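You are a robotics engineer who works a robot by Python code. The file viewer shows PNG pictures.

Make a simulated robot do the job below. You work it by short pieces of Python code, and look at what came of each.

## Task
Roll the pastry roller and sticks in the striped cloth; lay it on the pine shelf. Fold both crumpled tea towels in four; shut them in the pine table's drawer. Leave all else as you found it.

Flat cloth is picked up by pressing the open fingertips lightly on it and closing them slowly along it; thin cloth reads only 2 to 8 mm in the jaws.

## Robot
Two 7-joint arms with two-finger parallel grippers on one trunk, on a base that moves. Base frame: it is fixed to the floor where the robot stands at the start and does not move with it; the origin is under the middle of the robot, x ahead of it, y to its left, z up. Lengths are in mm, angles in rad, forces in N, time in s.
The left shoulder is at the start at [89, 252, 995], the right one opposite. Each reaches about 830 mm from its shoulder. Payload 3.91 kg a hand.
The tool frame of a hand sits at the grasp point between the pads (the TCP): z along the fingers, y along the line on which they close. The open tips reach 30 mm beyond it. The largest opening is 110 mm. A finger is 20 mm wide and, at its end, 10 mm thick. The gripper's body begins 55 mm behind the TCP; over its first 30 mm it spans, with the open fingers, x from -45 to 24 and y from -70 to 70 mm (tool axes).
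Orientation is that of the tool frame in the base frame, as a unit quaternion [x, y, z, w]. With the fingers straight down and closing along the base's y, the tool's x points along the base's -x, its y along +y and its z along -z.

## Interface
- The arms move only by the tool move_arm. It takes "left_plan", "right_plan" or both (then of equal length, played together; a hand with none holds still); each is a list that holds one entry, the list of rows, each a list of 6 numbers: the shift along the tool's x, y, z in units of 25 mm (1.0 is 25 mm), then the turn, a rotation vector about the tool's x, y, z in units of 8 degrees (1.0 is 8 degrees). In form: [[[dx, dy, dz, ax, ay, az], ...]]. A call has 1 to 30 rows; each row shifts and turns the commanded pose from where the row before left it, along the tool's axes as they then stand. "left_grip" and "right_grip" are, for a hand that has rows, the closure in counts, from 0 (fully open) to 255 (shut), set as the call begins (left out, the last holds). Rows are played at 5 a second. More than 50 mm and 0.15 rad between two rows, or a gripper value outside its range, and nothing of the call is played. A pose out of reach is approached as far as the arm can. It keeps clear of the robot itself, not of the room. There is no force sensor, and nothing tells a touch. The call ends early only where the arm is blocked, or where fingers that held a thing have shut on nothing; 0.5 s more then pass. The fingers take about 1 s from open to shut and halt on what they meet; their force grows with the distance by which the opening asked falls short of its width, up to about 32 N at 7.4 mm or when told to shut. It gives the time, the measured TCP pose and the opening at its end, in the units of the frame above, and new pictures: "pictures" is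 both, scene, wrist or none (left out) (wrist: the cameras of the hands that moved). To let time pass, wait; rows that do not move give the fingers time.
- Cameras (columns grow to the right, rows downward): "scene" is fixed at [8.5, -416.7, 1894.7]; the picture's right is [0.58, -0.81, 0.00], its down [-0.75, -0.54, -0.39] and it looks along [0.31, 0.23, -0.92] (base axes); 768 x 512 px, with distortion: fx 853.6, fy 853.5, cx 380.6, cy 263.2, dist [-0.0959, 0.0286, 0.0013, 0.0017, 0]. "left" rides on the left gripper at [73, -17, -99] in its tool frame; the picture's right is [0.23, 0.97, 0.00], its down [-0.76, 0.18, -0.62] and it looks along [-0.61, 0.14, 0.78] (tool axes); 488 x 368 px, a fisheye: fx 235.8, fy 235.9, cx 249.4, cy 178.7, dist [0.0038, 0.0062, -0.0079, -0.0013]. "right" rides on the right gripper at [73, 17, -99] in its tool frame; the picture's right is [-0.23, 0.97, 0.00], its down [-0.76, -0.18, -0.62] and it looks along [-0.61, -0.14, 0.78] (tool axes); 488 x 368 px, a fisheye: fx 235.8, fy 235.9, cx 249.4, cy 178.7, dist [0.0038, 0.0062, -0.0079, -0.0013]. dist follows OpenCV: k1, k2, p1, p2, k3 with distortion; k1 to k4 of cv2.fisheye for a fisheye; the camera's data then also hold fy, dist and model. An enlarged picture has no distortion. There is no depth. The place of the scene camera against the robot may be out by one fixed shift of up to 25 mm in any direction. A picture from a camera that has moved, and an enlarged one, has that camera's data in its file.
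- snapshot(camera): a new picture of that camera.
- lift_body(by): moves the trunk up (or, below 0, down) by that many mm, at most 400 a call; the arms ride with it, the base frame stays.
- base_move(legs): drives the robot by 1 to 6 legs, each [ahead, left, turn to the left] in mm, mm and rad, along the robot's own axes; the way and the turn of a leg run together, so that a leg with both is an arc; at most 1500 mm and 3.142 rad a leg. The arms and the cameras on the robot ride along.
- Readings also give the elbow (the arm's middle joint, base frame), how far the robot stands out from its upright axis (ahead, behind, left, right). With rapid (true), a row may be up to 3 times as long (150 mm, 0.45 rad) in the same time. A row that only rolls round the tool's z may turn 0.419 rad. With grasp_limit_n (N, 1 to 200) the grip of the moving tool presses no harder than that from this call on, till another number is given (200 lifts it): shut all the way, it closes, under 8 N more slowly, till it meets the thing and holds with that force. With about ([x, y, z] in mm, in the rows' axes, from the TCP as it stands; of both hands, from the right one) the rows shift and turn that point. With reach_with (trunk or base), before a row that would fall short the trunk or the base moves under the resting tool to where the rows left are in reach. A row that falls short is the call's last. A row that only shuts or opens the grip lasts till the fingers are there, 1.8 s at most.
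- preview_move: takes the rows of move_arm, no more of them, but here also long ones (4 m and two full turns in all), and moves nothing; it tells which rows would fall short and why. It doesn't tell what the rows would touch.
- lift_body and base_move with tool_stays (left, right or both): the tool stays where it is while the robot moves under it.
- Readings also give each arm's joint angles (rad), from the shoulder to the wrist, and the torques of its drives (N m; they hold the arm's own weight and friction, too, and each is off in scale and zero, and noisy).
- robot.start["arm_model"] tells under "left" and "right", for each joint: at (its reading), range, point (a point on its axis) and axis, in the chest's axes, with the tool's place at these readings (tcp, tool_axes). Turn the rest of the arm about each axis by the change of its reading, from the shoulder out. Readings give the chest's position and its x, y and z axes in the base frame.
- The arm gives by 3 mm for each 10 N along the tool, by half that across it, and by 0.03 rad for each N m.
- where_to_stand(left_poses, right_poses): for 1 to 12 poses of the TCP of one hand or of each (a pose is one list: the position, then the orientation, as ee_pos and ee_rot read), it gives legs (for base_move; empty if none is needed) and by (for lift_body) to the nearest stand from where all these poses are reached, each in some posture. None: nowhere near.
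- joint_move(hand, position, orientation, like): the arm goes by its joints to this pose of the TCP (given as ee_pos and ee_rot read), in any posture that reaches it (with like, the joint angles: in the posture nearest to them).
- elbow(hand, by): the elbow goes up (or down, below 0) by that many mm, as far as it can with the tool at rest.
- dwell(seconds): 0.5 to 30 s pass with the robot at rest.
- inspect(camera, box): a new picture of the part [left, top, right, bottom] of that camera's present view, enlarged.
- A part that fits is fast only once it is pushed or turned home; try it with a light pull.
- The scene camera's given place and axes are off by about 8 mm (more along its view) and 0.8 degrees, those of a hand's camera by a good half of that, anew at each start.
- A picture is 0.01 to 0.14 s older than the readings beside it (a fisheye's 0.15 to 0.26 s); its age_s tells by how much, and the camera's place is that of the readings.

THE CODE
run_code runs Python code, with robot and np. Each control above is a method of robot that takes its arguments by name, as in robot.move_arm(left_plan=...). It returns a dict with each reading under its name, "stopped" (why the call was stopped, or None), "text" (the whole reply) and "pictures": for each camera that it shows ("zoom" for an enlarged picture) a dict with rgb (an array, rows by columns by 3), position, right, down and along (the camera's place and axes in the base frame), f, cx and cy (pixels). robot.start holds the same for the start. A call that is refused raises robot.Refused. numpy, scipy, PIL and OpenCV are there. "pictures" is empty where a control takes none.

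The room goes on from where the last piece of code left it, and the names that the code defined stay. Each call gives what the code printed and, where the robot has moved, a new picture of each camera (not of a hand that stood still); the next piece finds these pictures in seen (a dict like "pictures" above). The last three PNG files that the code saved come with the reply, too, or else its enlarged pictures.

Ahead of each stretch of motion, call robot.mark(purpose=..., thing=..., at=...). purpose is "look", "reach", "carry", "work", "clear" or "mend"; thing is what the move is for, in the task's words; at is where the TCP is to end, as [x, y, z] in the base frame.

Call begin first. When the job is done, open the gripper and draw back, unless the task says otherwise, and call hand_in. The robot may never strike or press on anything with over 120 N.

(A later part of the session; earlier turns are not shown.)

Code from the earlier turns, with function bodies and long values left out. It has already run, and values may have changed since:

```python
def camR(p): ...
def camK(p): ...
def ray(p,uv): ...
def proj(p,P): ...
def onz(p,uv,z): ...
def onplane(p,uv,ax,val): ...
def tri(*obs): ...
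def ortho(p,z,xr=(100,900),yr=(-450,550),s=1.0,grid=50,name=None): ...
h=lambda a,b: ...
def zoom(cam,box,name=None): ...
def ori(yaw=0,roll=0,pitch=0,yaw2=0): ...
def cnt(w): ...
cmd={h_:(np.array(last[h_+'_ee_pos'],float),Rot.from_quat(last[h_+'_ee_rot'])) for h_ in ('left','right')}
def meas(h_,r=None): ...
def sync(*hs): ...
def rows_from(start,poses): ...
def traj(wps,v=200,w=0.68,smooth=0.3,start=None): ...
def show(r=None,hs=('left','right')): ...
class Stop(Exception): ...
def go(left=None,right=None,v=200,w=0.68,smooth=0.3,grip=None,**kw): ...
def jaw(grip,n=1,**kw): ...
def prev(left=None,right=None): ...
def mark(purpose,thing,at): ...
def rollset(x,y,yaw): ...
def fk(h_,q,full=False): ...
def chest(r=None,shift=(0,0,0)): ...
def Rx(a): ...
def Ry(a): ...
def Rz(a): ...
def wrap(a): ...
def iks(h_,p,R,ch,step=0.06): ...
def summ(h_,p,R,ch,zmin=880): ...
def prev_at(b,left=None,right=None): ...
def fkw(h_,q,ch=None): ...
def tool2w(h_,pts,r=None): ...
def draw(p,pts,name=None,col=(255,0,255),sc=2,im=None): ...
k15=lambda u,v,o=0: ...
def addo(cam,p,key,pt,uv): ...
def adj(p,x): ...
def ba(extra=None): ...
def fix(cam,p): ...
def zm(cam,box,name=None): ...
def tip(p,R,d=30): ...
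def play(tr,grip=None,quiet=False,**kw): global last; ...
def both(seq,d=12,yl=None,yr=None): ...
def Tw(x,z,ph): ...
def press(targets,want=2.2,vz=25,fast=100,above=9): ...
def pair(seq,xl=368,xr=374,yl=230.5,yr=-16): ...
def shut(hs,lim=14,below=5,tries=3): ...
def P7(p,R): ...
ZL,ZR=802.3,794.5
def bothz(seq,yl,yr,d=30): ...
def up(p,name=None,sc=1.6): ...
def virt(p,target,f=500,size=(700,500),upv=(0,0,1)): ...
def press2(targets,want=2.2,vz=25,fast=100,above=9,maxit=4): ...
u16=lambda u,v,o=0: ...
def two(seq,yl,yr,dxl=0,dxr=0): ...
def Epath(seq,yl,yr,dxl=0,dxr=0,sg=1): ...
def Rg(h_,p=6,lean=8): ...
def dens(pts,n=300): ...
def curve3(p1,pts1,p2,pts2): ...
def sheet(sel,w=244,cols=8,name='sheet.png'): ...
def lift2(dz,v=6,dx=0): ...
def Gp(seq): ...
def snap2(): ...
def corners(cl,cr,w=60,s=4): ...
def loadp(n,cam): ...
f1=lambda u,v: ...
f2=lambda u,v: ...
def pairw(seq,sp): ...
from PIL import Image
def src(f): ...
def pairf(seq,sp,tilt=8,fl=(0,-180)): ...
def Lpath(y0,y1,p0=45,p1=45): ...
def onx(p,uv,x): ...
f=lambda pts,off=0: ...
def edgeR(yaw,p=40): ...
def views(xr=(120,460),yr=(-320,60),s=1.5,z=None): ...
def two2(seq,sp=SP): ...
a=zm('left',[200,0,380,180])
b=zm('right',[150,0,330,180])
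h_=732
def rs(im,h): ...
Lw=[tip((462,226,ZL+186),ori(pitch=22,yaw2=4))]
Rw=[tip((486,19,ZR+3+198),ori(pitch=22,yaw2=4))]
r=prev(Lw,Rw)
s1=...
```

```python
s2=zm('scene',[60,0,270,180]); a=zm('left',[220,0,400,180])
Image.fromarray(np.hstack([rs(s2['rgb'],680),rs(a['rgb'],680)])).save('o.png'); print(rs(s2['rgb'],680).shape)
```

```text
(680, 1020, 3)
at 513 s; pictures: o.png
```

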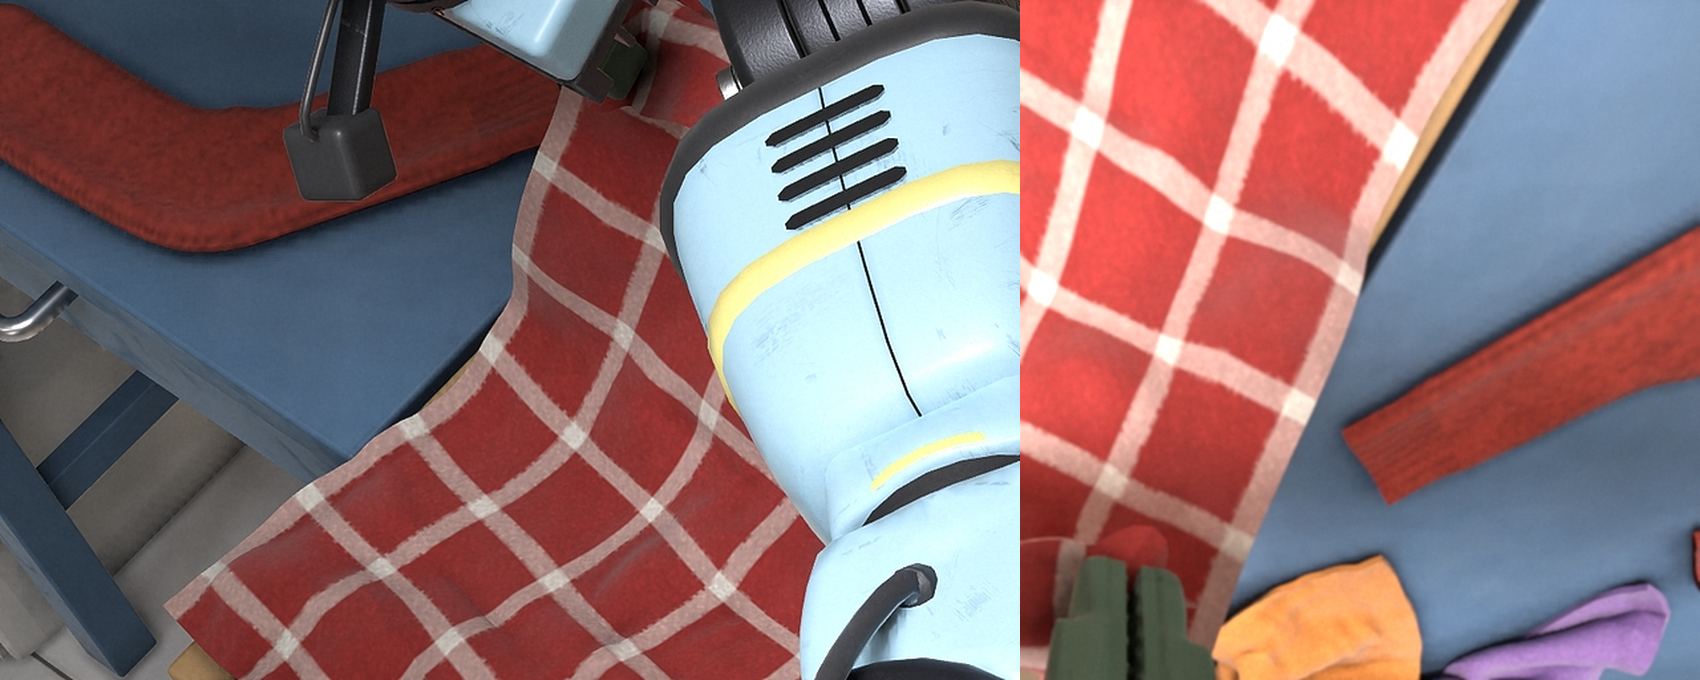

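```python
print(src(tri))
fs=lambda u,v:(u*512/680,v*512/680); fa=lambda u,v:((u-1020)*488/680,v*488/680)
SS=[(492,350),(520,255),(545,165),(572,90)]; AA=[(1400,145),(1355,280),(1298,408),(1240,545)]
for sh in (0,):
    for s_,a_ in zip(SS,AA): print(tri((s2,fs(*s_)),(a,fa(*a_))))
for s_,a_ in zip([(573,437),(625,338),(655,232)],[(1277,40),(1218,216),(1168,350)]): print(tri((s2,fs(*s_)),(a,fa(*a_))))
print(onz(s2,[fs(165,606),fs(205,577),fs(310,495),fs(412,427)],803).round(0))
```

```text
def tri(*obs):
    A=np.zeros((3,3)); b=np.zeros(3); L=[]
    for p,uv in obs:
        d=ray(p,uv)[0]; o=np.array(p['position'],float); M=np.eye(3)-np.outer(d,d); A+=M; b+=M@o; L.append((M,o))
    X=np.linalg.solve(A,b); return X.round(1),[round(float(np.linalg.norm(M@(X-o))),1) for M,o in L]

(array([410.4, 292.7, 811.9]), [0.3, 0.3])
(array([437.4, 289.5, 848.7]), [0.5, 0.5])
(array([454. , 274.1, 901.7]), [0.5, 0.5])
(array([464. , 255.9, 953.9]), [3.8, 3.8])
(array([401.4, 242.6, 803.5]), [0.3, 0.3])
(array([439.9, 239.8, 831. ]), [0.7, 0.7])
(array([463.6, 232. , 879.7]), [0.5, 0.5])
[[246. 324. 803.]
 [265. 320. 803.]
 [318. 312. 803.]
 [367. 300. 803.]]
at 513 s; pictures: none, as the robot has not moved
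```

```python
e3=np.array([0.985,-0.174,0]); n3=np.array([0.174,0.985,0]); TL=np.array([250.7,281.5,0])
def pr3(s,h,p,dn=0,sp=209,dR=0):
    R=ori(pitch=p,yaw2=-10); a=TL+s*e3+dn*n3
    return tip(a+[0,0,ZL+h],R),tip(a-sp*n3+dR*e3+[0,0,ZR+4+h],R)
W=[pr3(178,170,4,-3),pr3(95,108,-12),pr3(25,38,-6)]
mark('work','red tea towel, first fold',pr3(0,3,0)[0][0])
Lw=[w[0] for w in W]; Rw=[w[1] for w in W]
r=prev(Lw,Rw)
if 'every row' in r['text']:
    go(left=Lw,right=Rw,v=[110,110,90])
    V=views(xr=(140,480),yr=(-20,360),s=1.35)
```

```text
every row is in reach
  left: pos [277.6 276.7 870.9] err [-0.8  0.1  0.8] rot err [0.1 0.1 0.2] w 2.1 elbow [150.0, 502.2, 1204.0]
     q [1.791, 0.553, -2.037, 1.634, -1.546, 1.154, -2.246] tq [17.95, 0.99, 7.69, 1.19, -0.06, -0.04, 0.12]
  right: pos [241.   70.8 866.6] err [-1.   0.1  0.3] rot err [0.1 0.1 0.2] w 2.1 elbow [182.0, -195.1, 1198.0]
     q [1.778, 0.202, -2.04, 1.567, -1.504, 1.094, -1.639] tq [17.18, 0.44, 8.43, -1.09, 0.1, 0.05, -0.02]
  t 516.7 stopped None chest [-167.3, 98.7, 1233.8] base [-176.1, 100.2, -0.006]
at 517 s; pictures: scene, right, left, o.png
```

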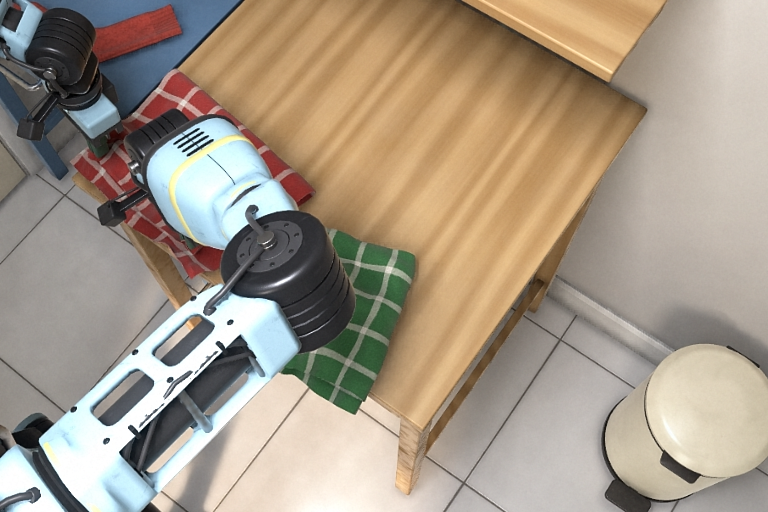

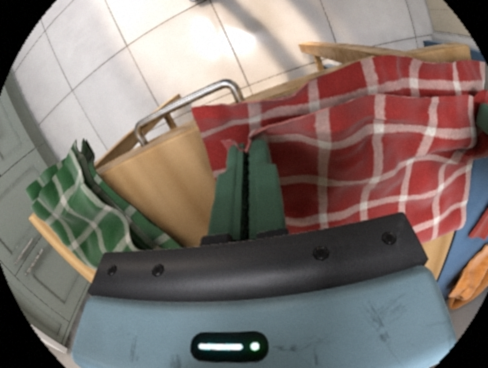

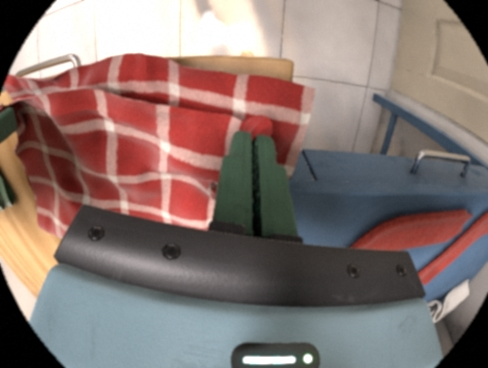

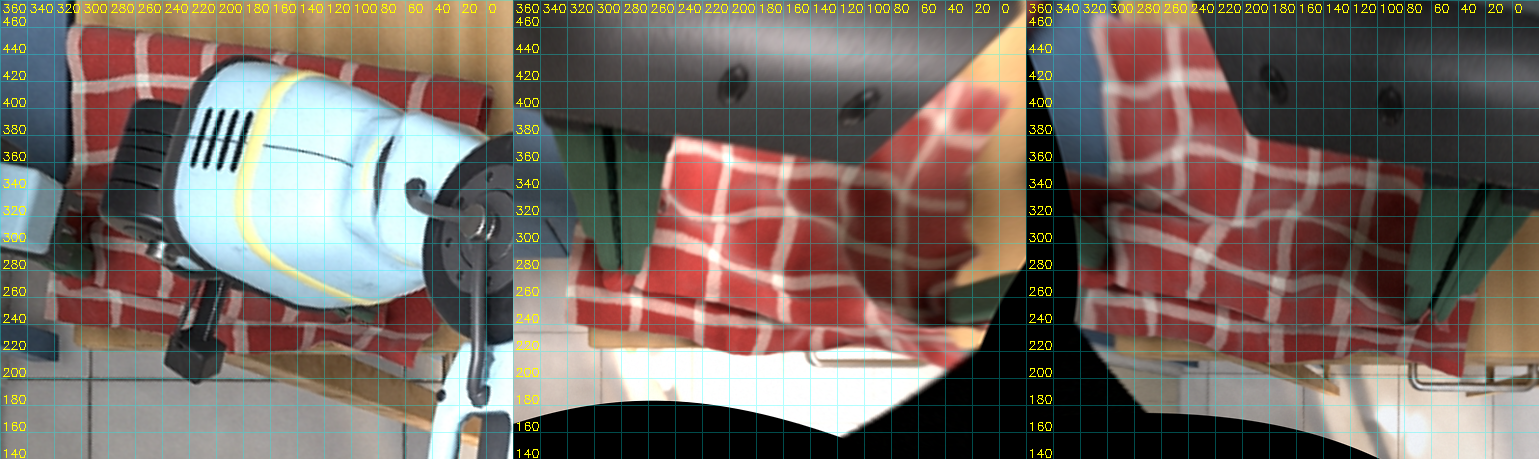

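```python
s2=zm('scene',[60,50,230,190]); b=zm('right',[260,40,488,268]); a=zm('left',[10,40,250,280])
Image.fromarray(np.hstack([rs(s2['rgb'],600)[:,100:800],rs(b['rgb'],600),rs(a['rgb'],600)])).save('o.png')
```

```text
at 517 s; pictures: o.png
```

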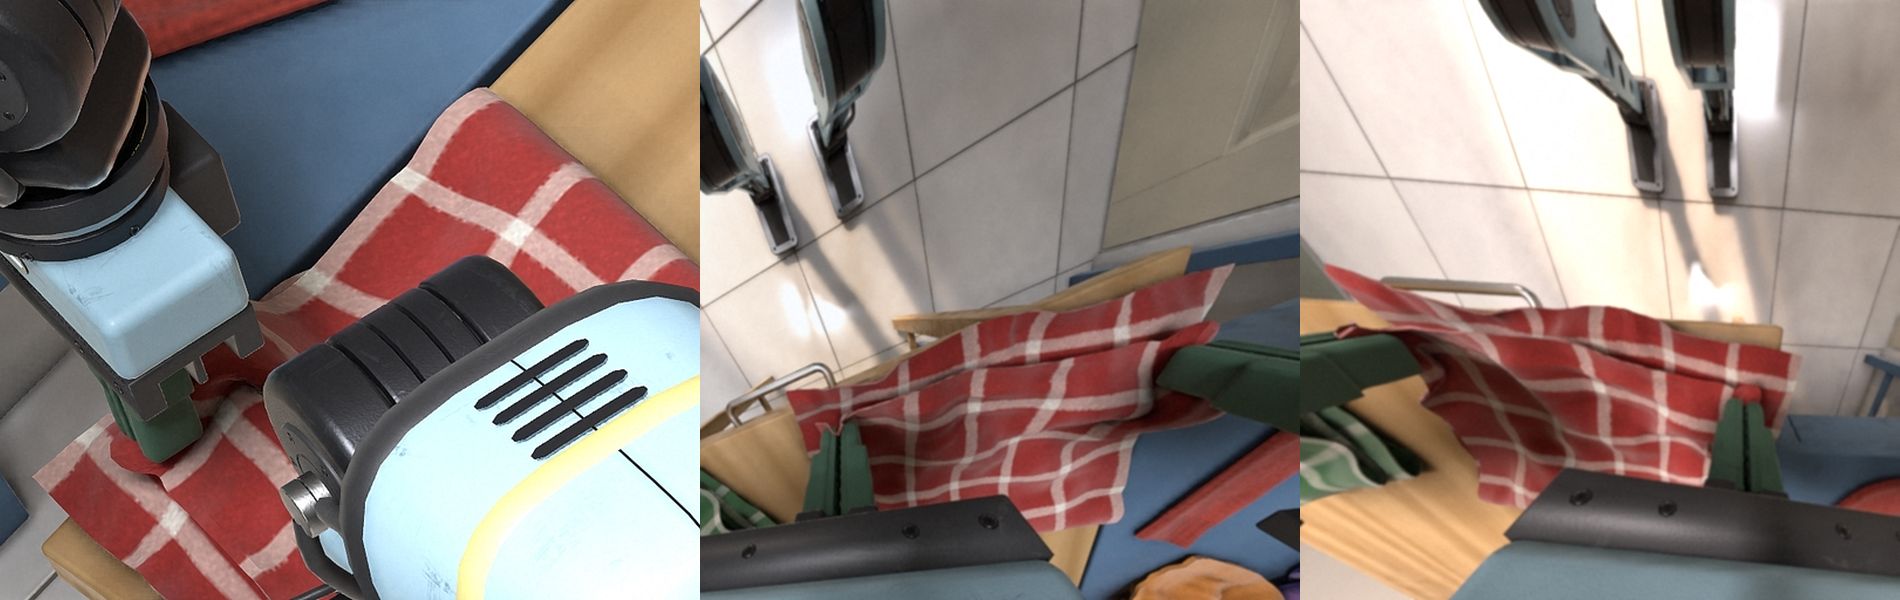

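```python
Rf=ori(yaw2=-9)
go(left=[tip([245,281,ZL+6],Rf)],right=[tip([212,75,ZR+4+6],Rf)],v=55)
A,B=corners((265,285),(230,70))
```

```text
left: pos [244.4 281.  839.5] err [-0.6  0.   1.2] rot err [ 0.3 -0.   0.1] w 2.1 elbow [138.0, 520.0, 1191.9]
     q [1.752, 0.613, -2.1, 1.801, -1.789, 1.037, -2.03] tq [16.46, 0.85, 7.53, 1.19, 0.04, 0.04, 0.05]
  right: pos [210.9  75.2 834.2] err [-1.1  0.2 -0.3] rot err [ 0.1  0.1 -0.2] w 2.1 elbow [181.7, -184.9, 1189.0]
     q [1.756, 0.168, -2.124, 1.681, -1.723, 1.019, -1.408] tq [16.0, -0.36, 8.1, -0.89, 0.0, 0.02, -0.05]
  t 518.3 stopped None chest [-167.2, 98.7, 1233.8] base [-176.1, 100.2, -0.006]
at 518 s; pictures: scene, right, left, o.png
```

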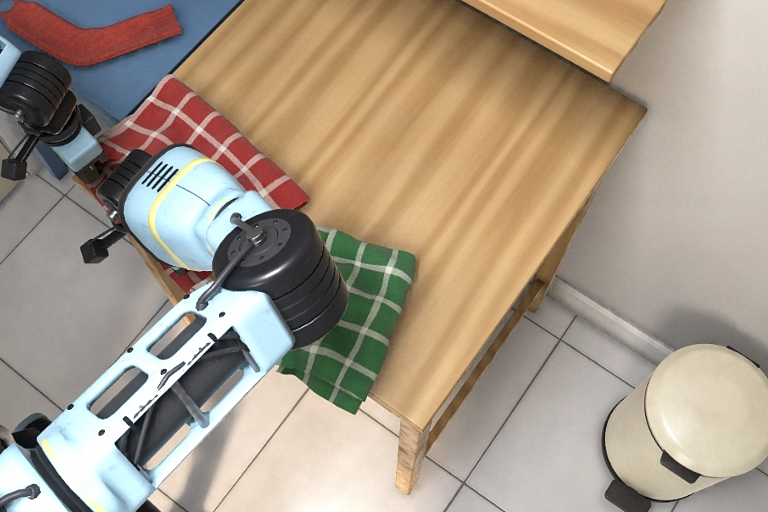

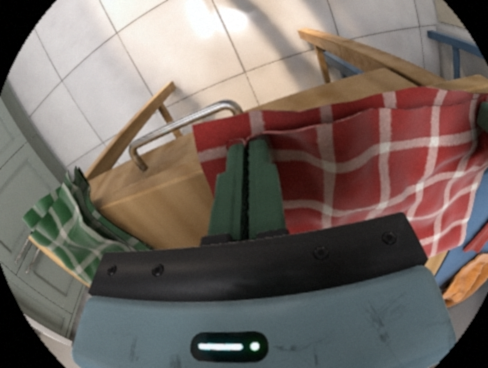

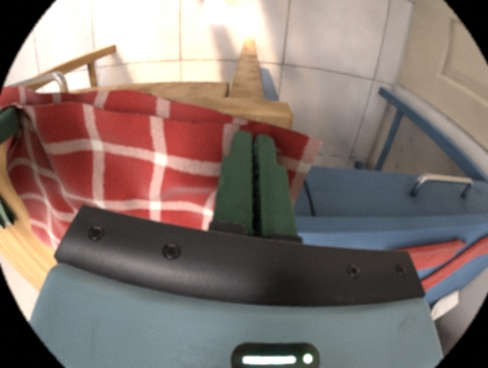

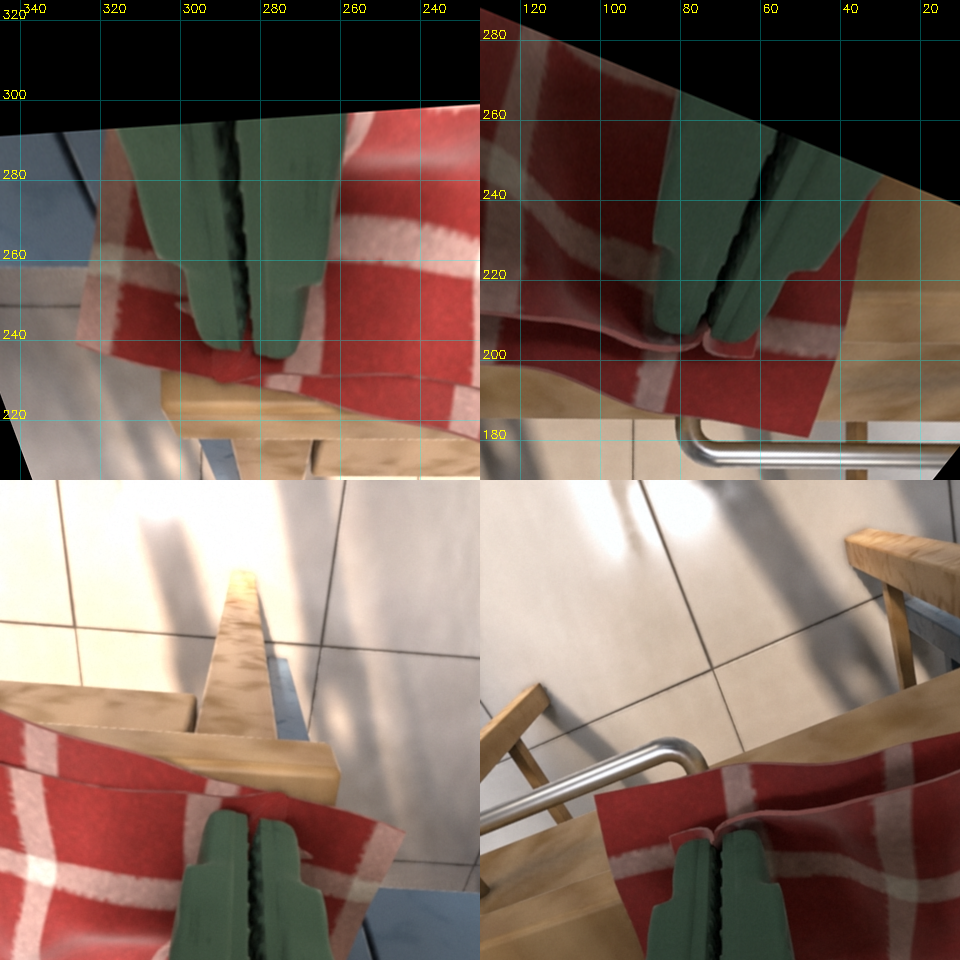

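```python
pL,RL=cmd['left']; pR,RR=cmd['right']
GL=ori(yaw=-90,pitch=40); az=GL.apply([0,0,1]); RP=ori(yaw=-180,yaw2=-10)
Lw=[(pL+22*n3+[0,0,-1],RL),(pL+26*n3+[0,0,35],RL),tip([215,200,ZL+75],ori(yaw=-45,pitch=20)),tip(np.array([217,62,ZL+4])-48*az,GL)]
Rw=[(pR-22*n3+[0,0,-1],RR),(pR-26*n3+[0,0,35],RR),tip([335,20,ZR+75],ori(yaw=-100)),tip([378,38,ZR+42],RP)]
r=prev(Lw,Rw)
# hand-to-hand distance along the way
tr=traj({'left':Lw,'right':Rw},v=[45,120,200,200])
print([int(np.linalg.norm(a_[0]-b_[0])) for a_,b_ in zip(tr['left'],tr['right'])])
```

```text
every row is in reach
[214, 230, 247, 256, 257, 250, 242, 236, 230, 225, 221, 219, 217, 217, 218, 220, 219, 213, 208, 204, 201, 199, 198, 198, 200, 202, 206, 210, 212]
at 518 s; pictures: scene
```

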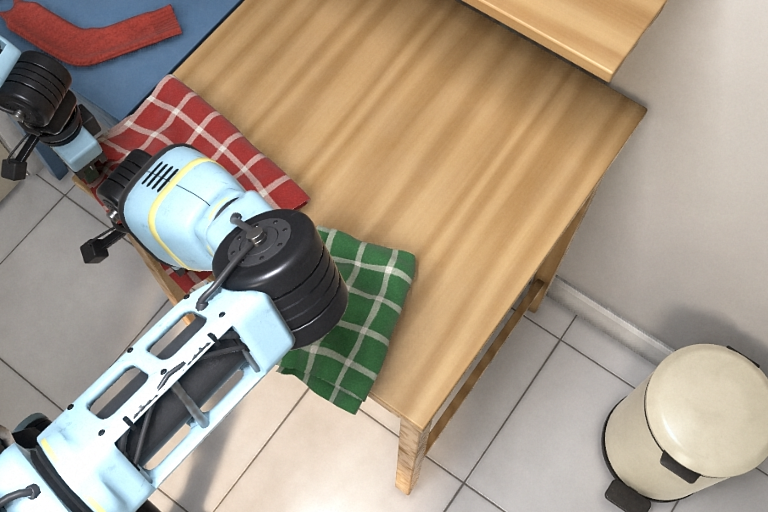

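```python
mark('clear','red tea towel',Lw[1][0])
jaw({'left':15,'right':15},quiet=True)
go(left=Lw[:2],right=Rw[:2],v=[45,120],quiet=True)
mark('reach','red tea towel, right edge',tip([217,62,ZL+4],GL)[0])
go(left=Lw[2:],right=Rw[2:],v=200,w=0.7,grip={'left':70,'right':36})
A,B=corners((215,70),(375,30))
V0=fix('scene',robot.snapshot(camera='scene')['pictures']['scene']); ortho(V0,805,(140,480),(-60,360),1.8,20,'a.png');
```

```text
left: pos [165.9  61.6 866.4] err [-1.  -0.4  0.3] rot err [ 0.  -0.  -0.1] w 69.3 elbow [174.8, 271.1, 1196.1]
     q [1.785, -0.169, -2.265, 1.951, -2.442, 1.461, -2.272] tq [14.65, 0.21, 6.93, 2.11, -0.47, 0.48, 0.13]
  right: pos [377.7  38.2 866.9] err [-0.3  0.2  0.4] rot err [-0.1 -0.1  0.1] w 36.1 elbow [183.1, -163.0, 1186.9]
     q [1.742, 0.106, -2.04, 1.037, -1.393, 1.117, 1.082] tq [19.93, -0.55, 7.19, -2.68, 0.03, 0.16, -0.06]
  t 526.0 stopped None chest [-167.5, 98.7, 1234.2] base [-176.1, 100.2, -0.006]
at 526 s; pictures: scene, right, left, o.png, a.png
```

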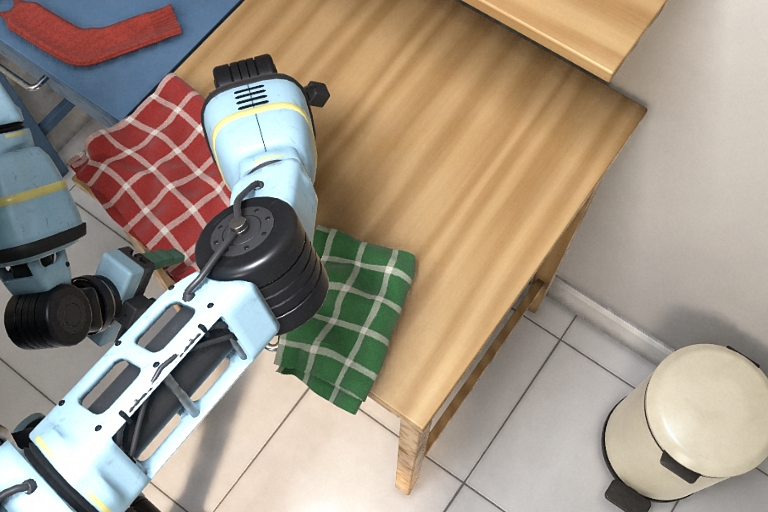

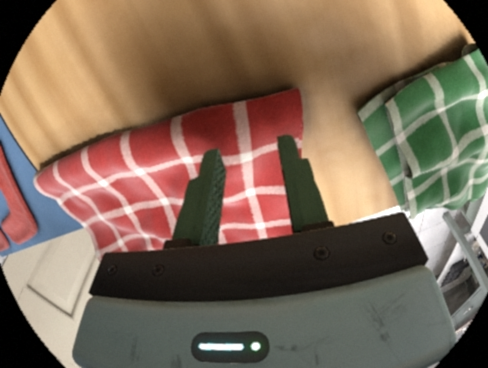

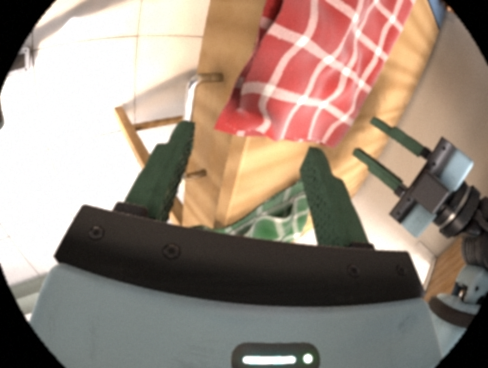

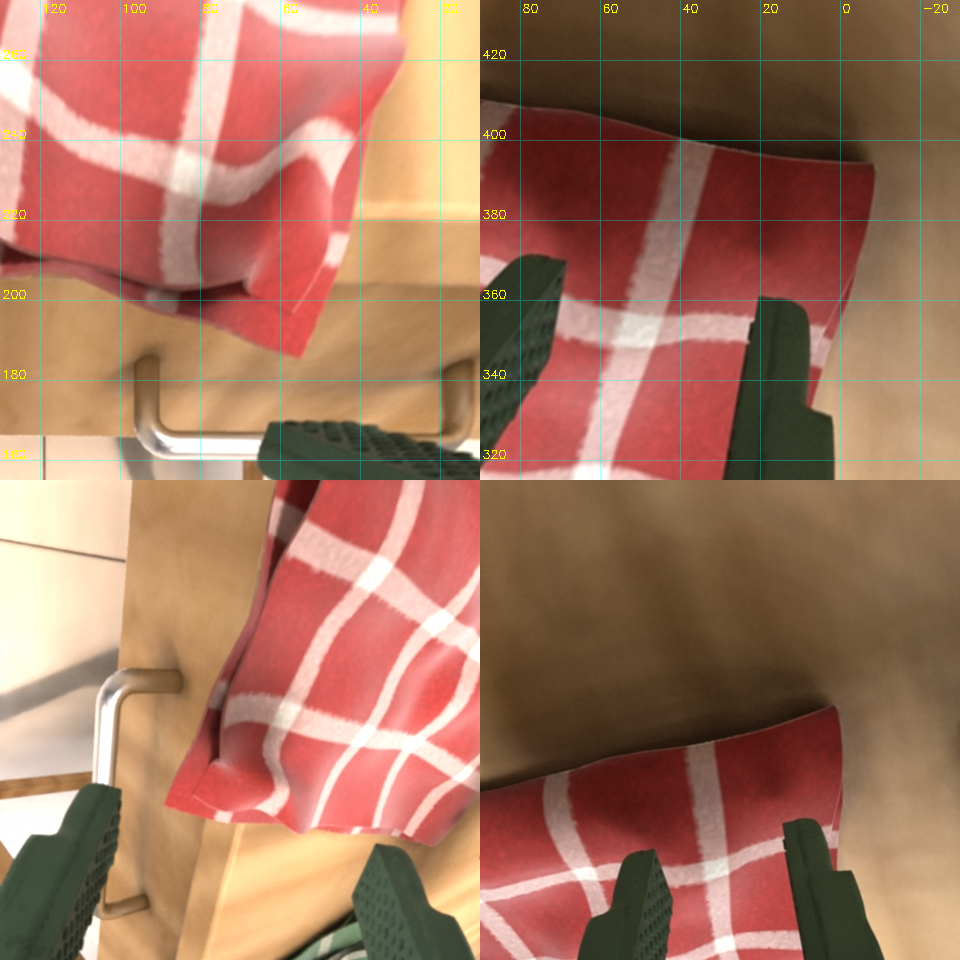

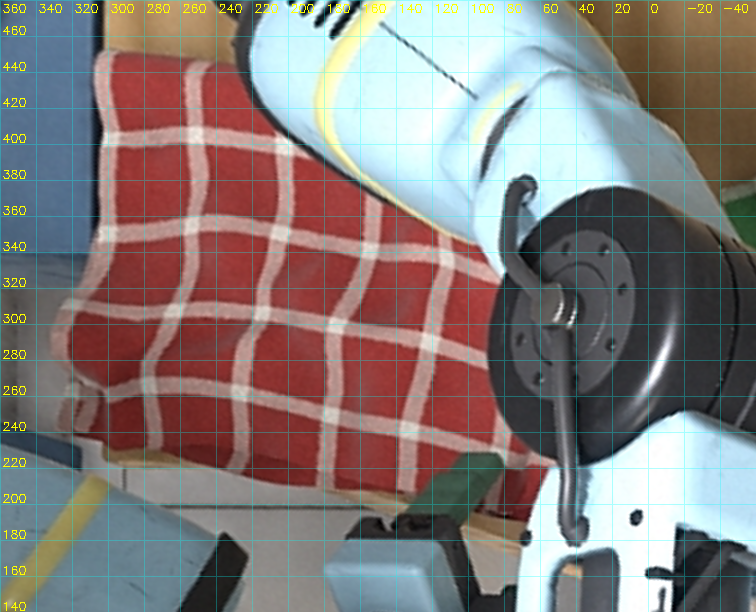

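```python
s2=zm('scene',[45,110,165,200],'o.png')
```

```text
at 526 s; pictures: o.png
```

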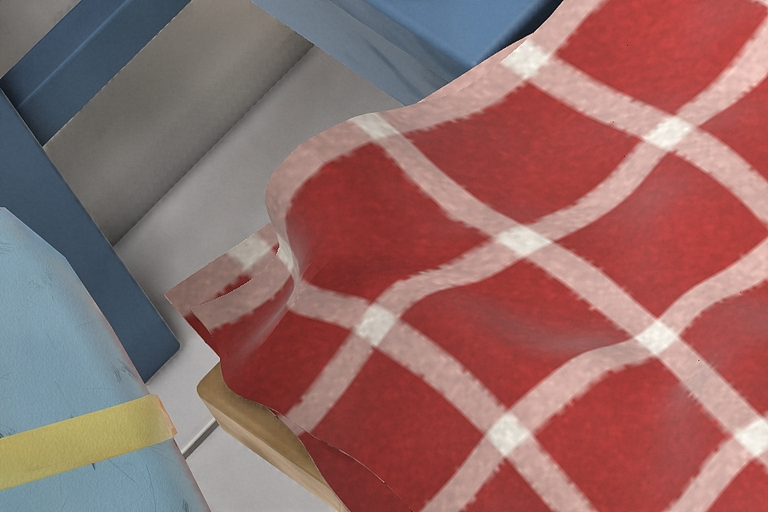

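```python
go(left=[tip([205,62,ZL+20],GL),tip([219,62,ZL+3.5],GL)],right=[tip([388,29,ZR+14],RP),tip([388,29,ZR+3.2-4.2],RP)],v=[90,25],quiet=True)
show()
print('press',meas('right')[0][2]-cmd['right'][0][2])
A,B=corners((215,70),(385,30))
```

```text
left: pos [198.7  61.8 829.1] err [-1.  -0.2  0.3] rot err [ 0.  -0.  -0.1] w 69.3 elbow [173.0, 273.8, 1176.8]
     q [1.73, -0.166, -2.332, 1.798, -2.492, 1.34, -2.314] tq [14.43, -0.62, 6.58, 1.84, -0.51, 0.39, 0.1]
  right: pos [387.1  29.3 825.3] err [-0.9  0.3  1.8] rot err [-0.2 -0.1  0.2] w 36.1 elbow [177.1, -148.0, 1154.1]
     q [1.642, 0.063, -2.044, 0.873, -1.4, 1.086, 0.983] tq [18.02, -0.88, 5.38, -2.45, -0.05, 0.05, -0.04]
  t 528.0 stopped None chest [-168.1, 98.9, 1234.5] base [-176.1, 100.2, -0.006]
press 1.7999999999999545
at 528 s; pictures: scene, right, left, o.png
```

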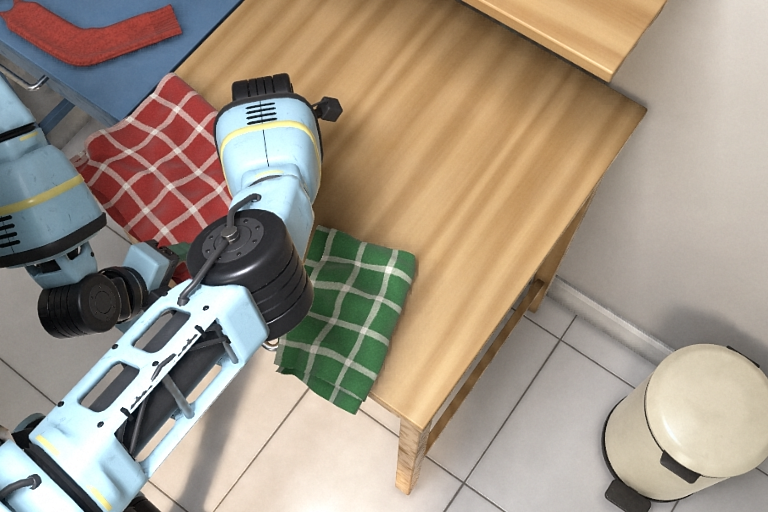

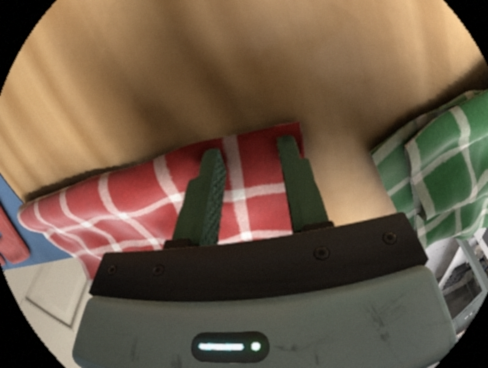

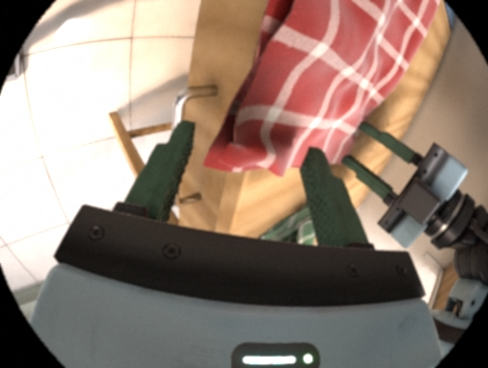

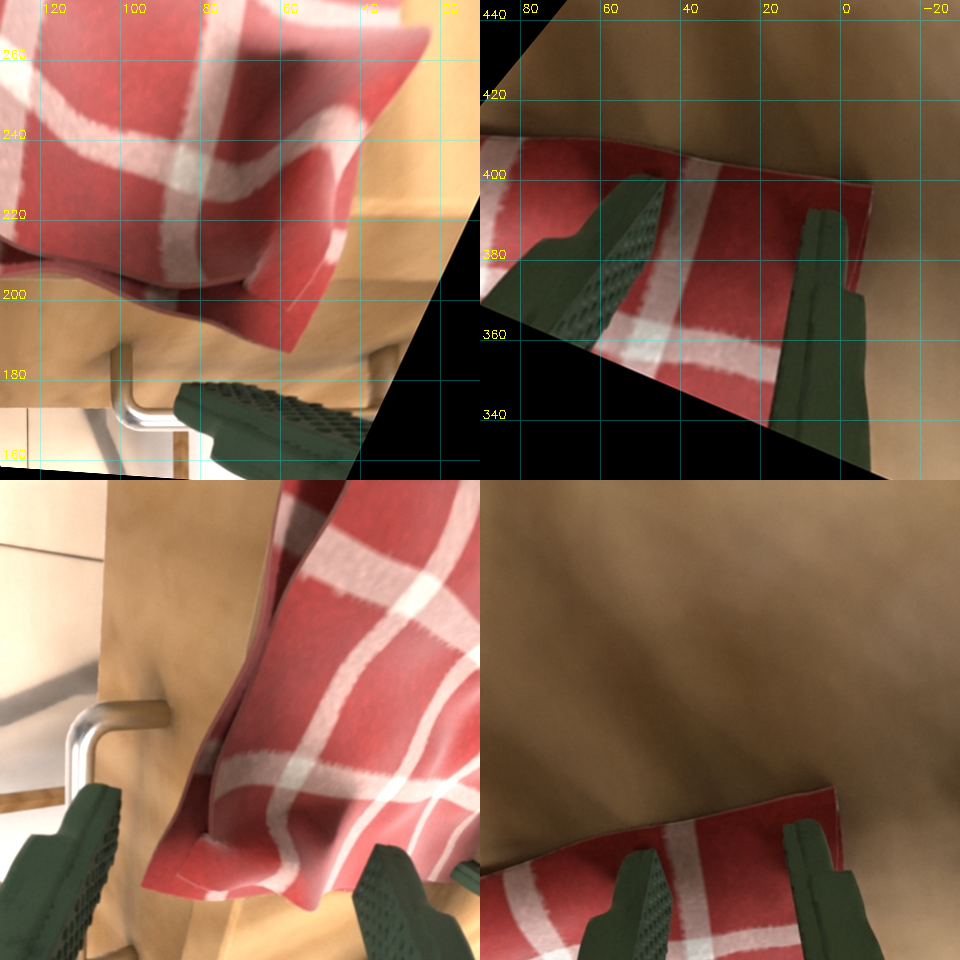

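```python
pr_=cmd['right'][0]
go(left=[(cmd['left'][0],None)]*2,right=[(pr_+2*n3+[0,0,-1.4],None),(pr_+14*n3+[0,0,-1.4],None)],v=[10,16],grip={'left':0,'right':0},grasp_limit_n=10,quiet=True)
shut(('left','right'),15,5.5,tries=3); show()
a=zm('left',[190,80,310,200]); b=zm('right',[190,95,310,215])
Image.fromarray(np.hstack([a['rgb'],b['rgb']])).save('o.png')
```

```text
widths [2.9, 2.5]
  left: pos [198.7  61.9 830.1] err [-1.  -0.1  1.3] rot err [ 0.3 -0.1  0. ] w 2.9 elbow [172.9, 272.7, 1178.0]
     q [1.733, -0.168, -2.33, 1.799, -2.485, 1.344, -2.316] tq [15.11, -0.53, 6.51, 0.81, -0.43, 0.4, 0.08]
  right: pos [389.6  43.5 825.6] err [-0.8  0.7  3.5] rot err [-0.1  0.2  0.2] w 2.5 elbow [175.1, -131.9, 1150.0]
     q [1.625, 0.014, -2.03, 0.801, -1.388, 1.105, 0.96] tq [16.9, -0.42, 5.07, -2.42, -0.04, -0.12, -0.06]
  t 534.6 stopped None chest [-168.4, 98.9, 1234.4] base [-176.1, 100.2, -0.006]
at 535 s; pictures: scene, right, left, o.png
```

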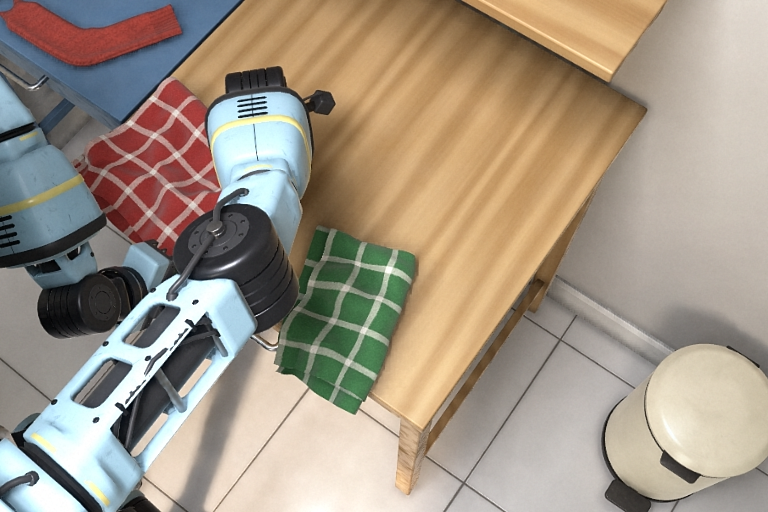

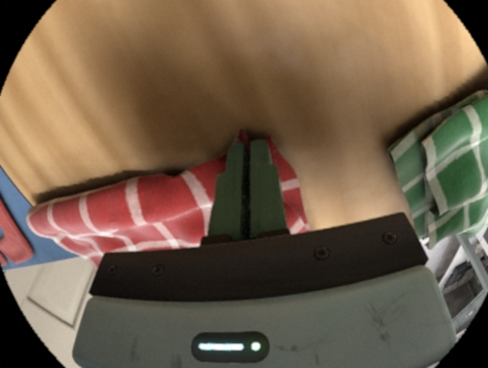

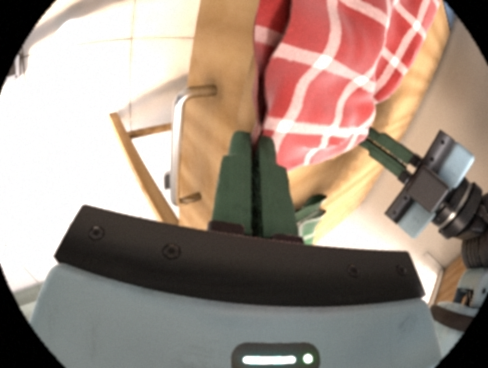

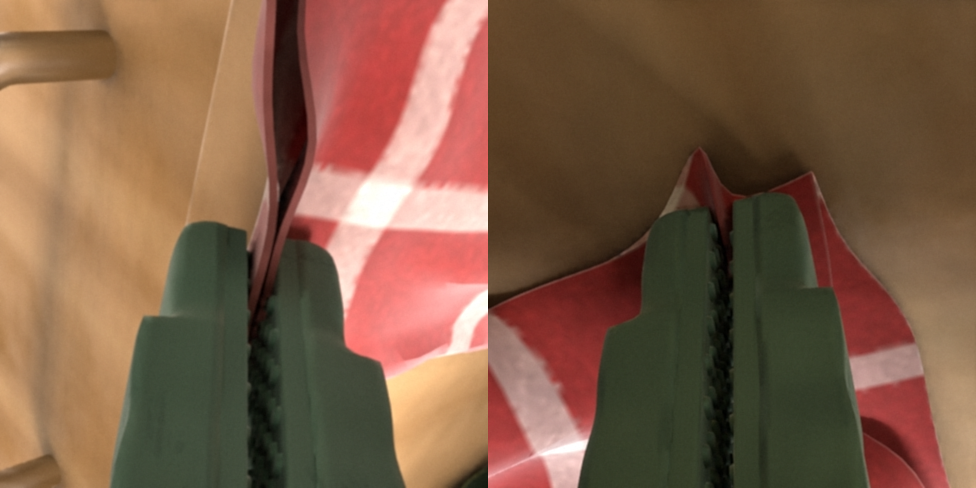

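```python
mark('work','red tea towel, second fold',tip([226,75,ZL+125],edgeR(5))[0])
Lw=[tip([220,54,ZL+35],edgeR(-72)),tip([224,33,ZL+82],edgeR(-42)),tip([228,18,ZL+118],edgeR(-18)),tip([226,70,ZL+127],edgeR(5))]
Rw=[tip([391,34,ZR+30],ori(yaw=-188,pitch=6)),tip([393,14,ZR+59],ori(yaw=-186,pitch=14)),tip([394,-2,ZR+86],ori(yaw=-184,pitch=20)),tip([393,58,ZR+96],ori(yaw=-182,pitch=20,roll=8))]
r=prev(Lw,Rw)
if 'every row' in r['text']:
    go(left=Lw,right=Rw,v=100,w=0.6,grasp_limit_n=15)
    V=views(xr=(140,480),yr=(-20,360),s=1.35)
```

```text
every row is in reach
  left: pos [206.6  69.6 952.9] err [-0.1 -0.4  0.6] rot err [0.3 0.1 0.2] w 2.9 elbow [180.9, 352.9, 1166.9]
     q [1.669, 0.096, -1.862, 2.035, -2.484, 1.686, -1.03] tq [14.58, -1.57, 8.66, 2.23, -0.52, 0.12, 0.08]
  right: pos [381.7  61.7 918.4] err [-1.  -0.2 -0. ] rot err [ 0.  -0.1  0.2] w 2.3 elbow [185.0, -150.9, 1243.0]
     q [1.92, 0.066, -2.149, 1.337, -1.752, 1.07, 1.395] tq [19.74, 1.32, 7.36, -3.02, -0.55, 0.02, -0.01]
  t 538.4 stopped None chest [-167.2, 98.4, 1233.8] base [-176.1, 100.2, -0.006]
at 538 s; pictures: scene, right, left, o.png
```

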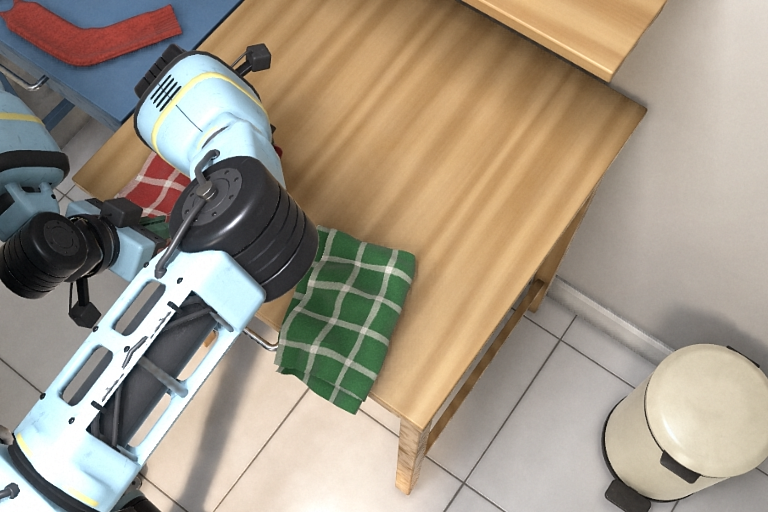

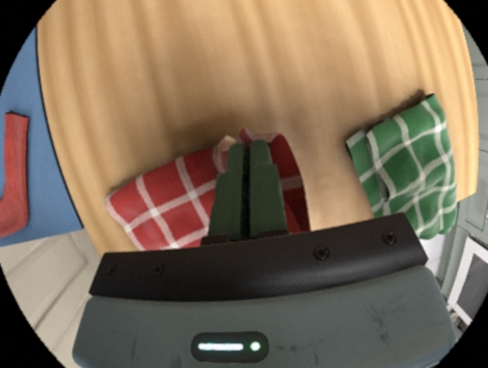

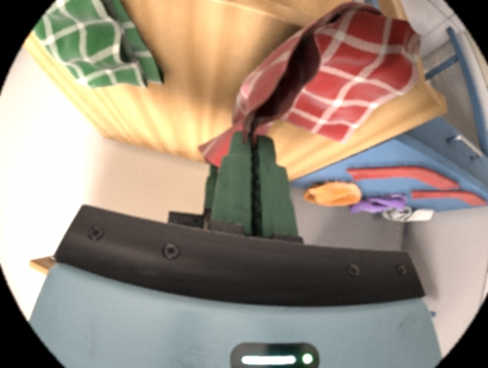

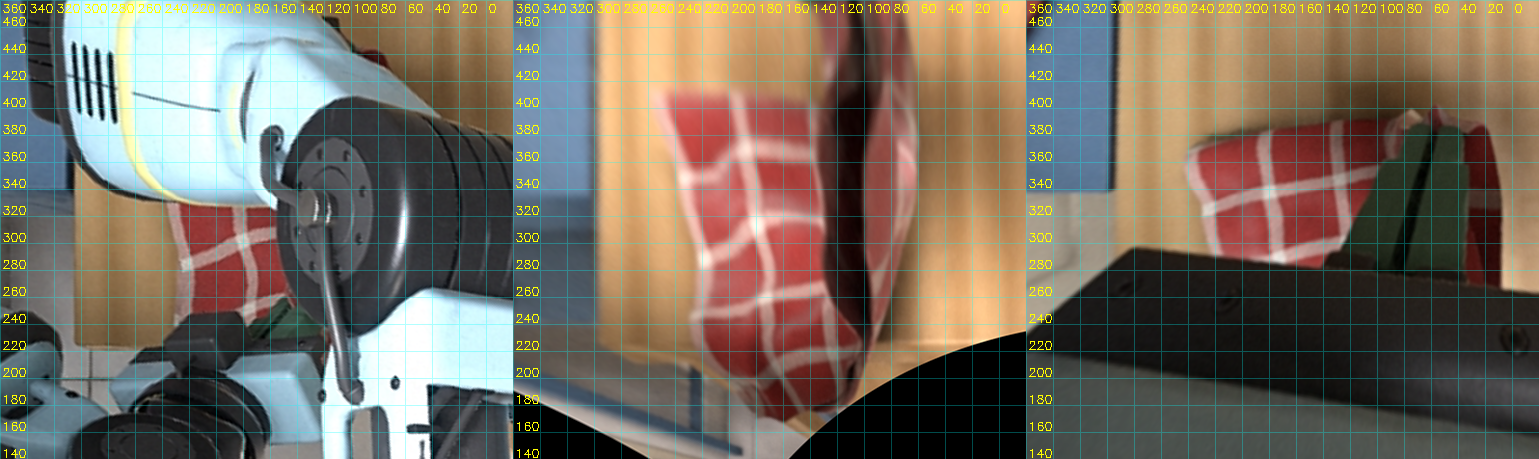

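```python
a=zm('left',[290,0,450,160]); b=zm('right',[70,120,230,280])
Image.fromarray(np.hstack([rs(a['rgb'],732),rs(b['rgb'],732)])).save('o.png')
```

```text
at 538 s; pictures: o.png
```

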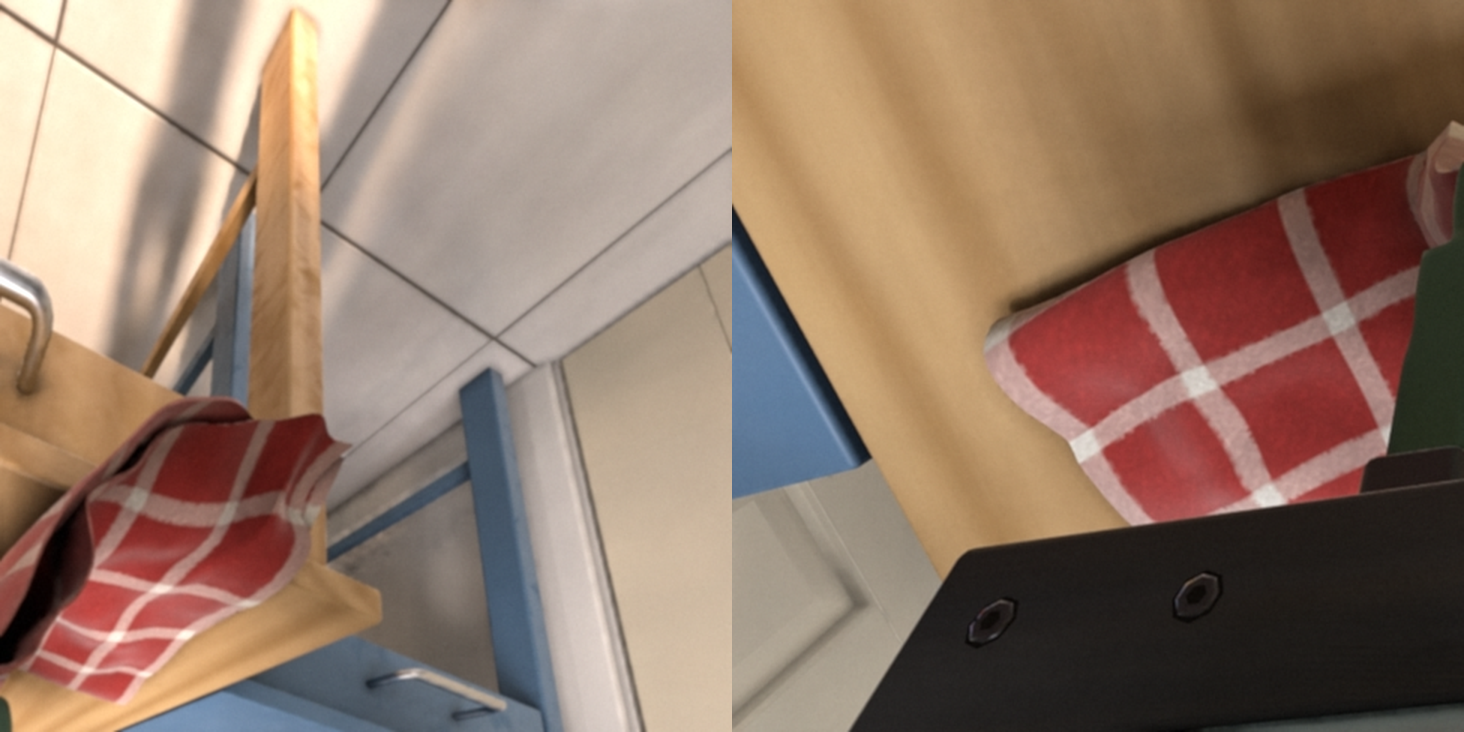

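```python
k=488/732
print(tri((a,(125*k,702*k)),(b,((988-732)*k,345*k))))
print(tri((a,(143*k,672*k)),(b,((1075-732)*k,450*k))))
print(onz(a,[(190*k,640*k),(255*k,607*k),(315*k,520*k)],ZL+6).round(0))
for z in (0,-15,-30): print(z,onz(a,[(350*k,444*k),(322*k,417*k),(190*k,422*k)],ZL+z).round(0).tolist())
print(a['position'])
```

```text
(array([370.5, 228. , 822.1]), [5.6, 5.6])
(array([330.2, 217.8, 815.7]), [1.5, 1.5])
[[289. 224. 808.]
 [245. 228. 808.]
 [194. 199. 808.]]
0 [[172.0, 182.0, 802.0], [169.0, 164.0, 802.0], [187.0, 123.0, 802.0]]
-15 [[178.0, 194.0, 787.0], [175.0, 174.0, 787.0], [194.0, 130.0, 787.0]]
-30 [[185.0, 205.0, 772.0], [182.0, 184.0, 772.0], [202.0, 136.0, 772.0]]
[ 95.13886809  46.19446199 977.36556285]
at 538 s; pictures: none, as the robot has not moved
```

```python
e4=np.array([0.993,0.12,0]); n4=np.array([-0.12,0.993,0])
Lw=[tip([216,135,ZL+98],ori(yaw=45,pitch=40,yaw2=3)),tip([208,180,ZL+44],ori(yaw=78,pitch=42,yaw2=6)),tip([205,196,ZL+20],ori(yaw=88,pitch=44,yaw2=6))]
for rl,pt in [(20,25),(12,28)]:
    Rw=[tip([384,120,ZR+77],ori(yaw=-178,pitch=pt,roll=rl*.7)),tip([376,168,ZR+42],ori(yaw=-174,pitch=pt,roll=rl)),tip([373,186,ZR+24],ori(yaw=-173,pitch=pt,roll=rl))]
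    p0=np.array([371,186,ZR+16.])
    Rw2=[tip(p0+25*n4-6*e4,ori(yaw=-173,pitch=pt,roll=rl*.6)),tip(p0+58*n4-10*e4+[0,0,-4],ori(yaw=-173,pitch=pt,roll=0)),tip(p0+60*n4-10*e4+[0,0,40],ori(yaw=-173,pitch=pt,roll=0))]
    prev(Lw+Lw[-1:]*3,Rw+Rw2)
```

```text
right hand would fall short: row 2, 3, 4, 5 (row 2: the arm would meet the robot's body; short by 12.0 mm and 0.035 rad; the last pose is in reach with the trunk moved by -100.0 mm; with reach_with the robot looks for a place from which the rows are in reach)
every row is in reach
at 538 s; pictures: scene
```

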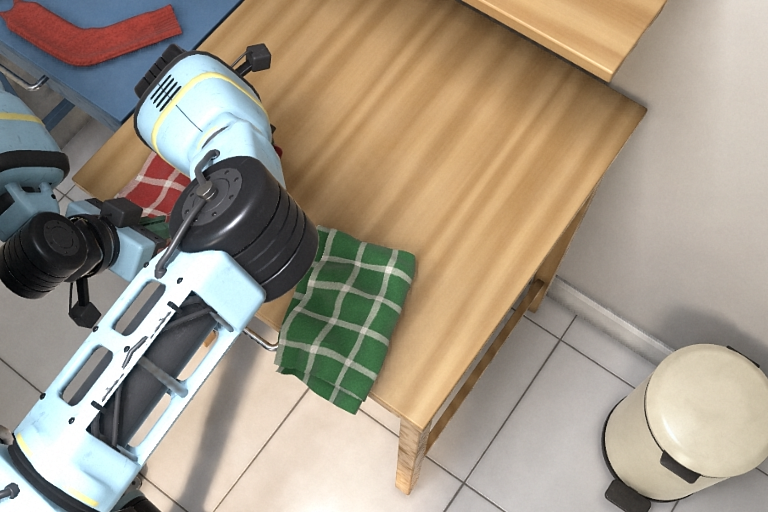

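```python
go(left=Lw,right=Rw,v=[90,80,55],w=0.6)
a=zm('left',[180,0,380,200]); b=zm('right',[130,60,360,290])
Image.fromarray(np.hstack([rs(a['rgb'],640),rs(b['rgb'],640)])).save('o.png')
ortho(b,ZR+12,(270,430),(60,260),3,20,'a.png');
```

```text
left: pos [184.3 193.4 844.5] err [ 0.  -0.4  0.6] rot err [0.1 0.1 0.1] w 2.9 elbow [158.0, 434.0, 1121.0]
     q [1.543, 0.325, -2.206, 2.135, -2.857, 1.634, 0.661] tq [13.46, -0.53, 6.4, 4.2, -0.36, 0.4, 0.15]
  right: pos [358.2 191.9 845.2] err [-0.7  0.4  0.8] rot err [ 0.4 -0.1 -0. ] w 2.3 elbow [148.1, -24.1, 1144.0]
     q [1.595, -0.321, -2.068, 0.876, -2.047, 1.183, 1.299] tq [16.98, -2.16, 5.8, -2.65, -0.63, 0.14, -0.05]
  t 542.1 stopped None chest [-167.3, 98.8, 1234.0] base [-176.1, 100.2, -0.006]
at 542 s; pictures: scene, right, left, o.png, a.png
```

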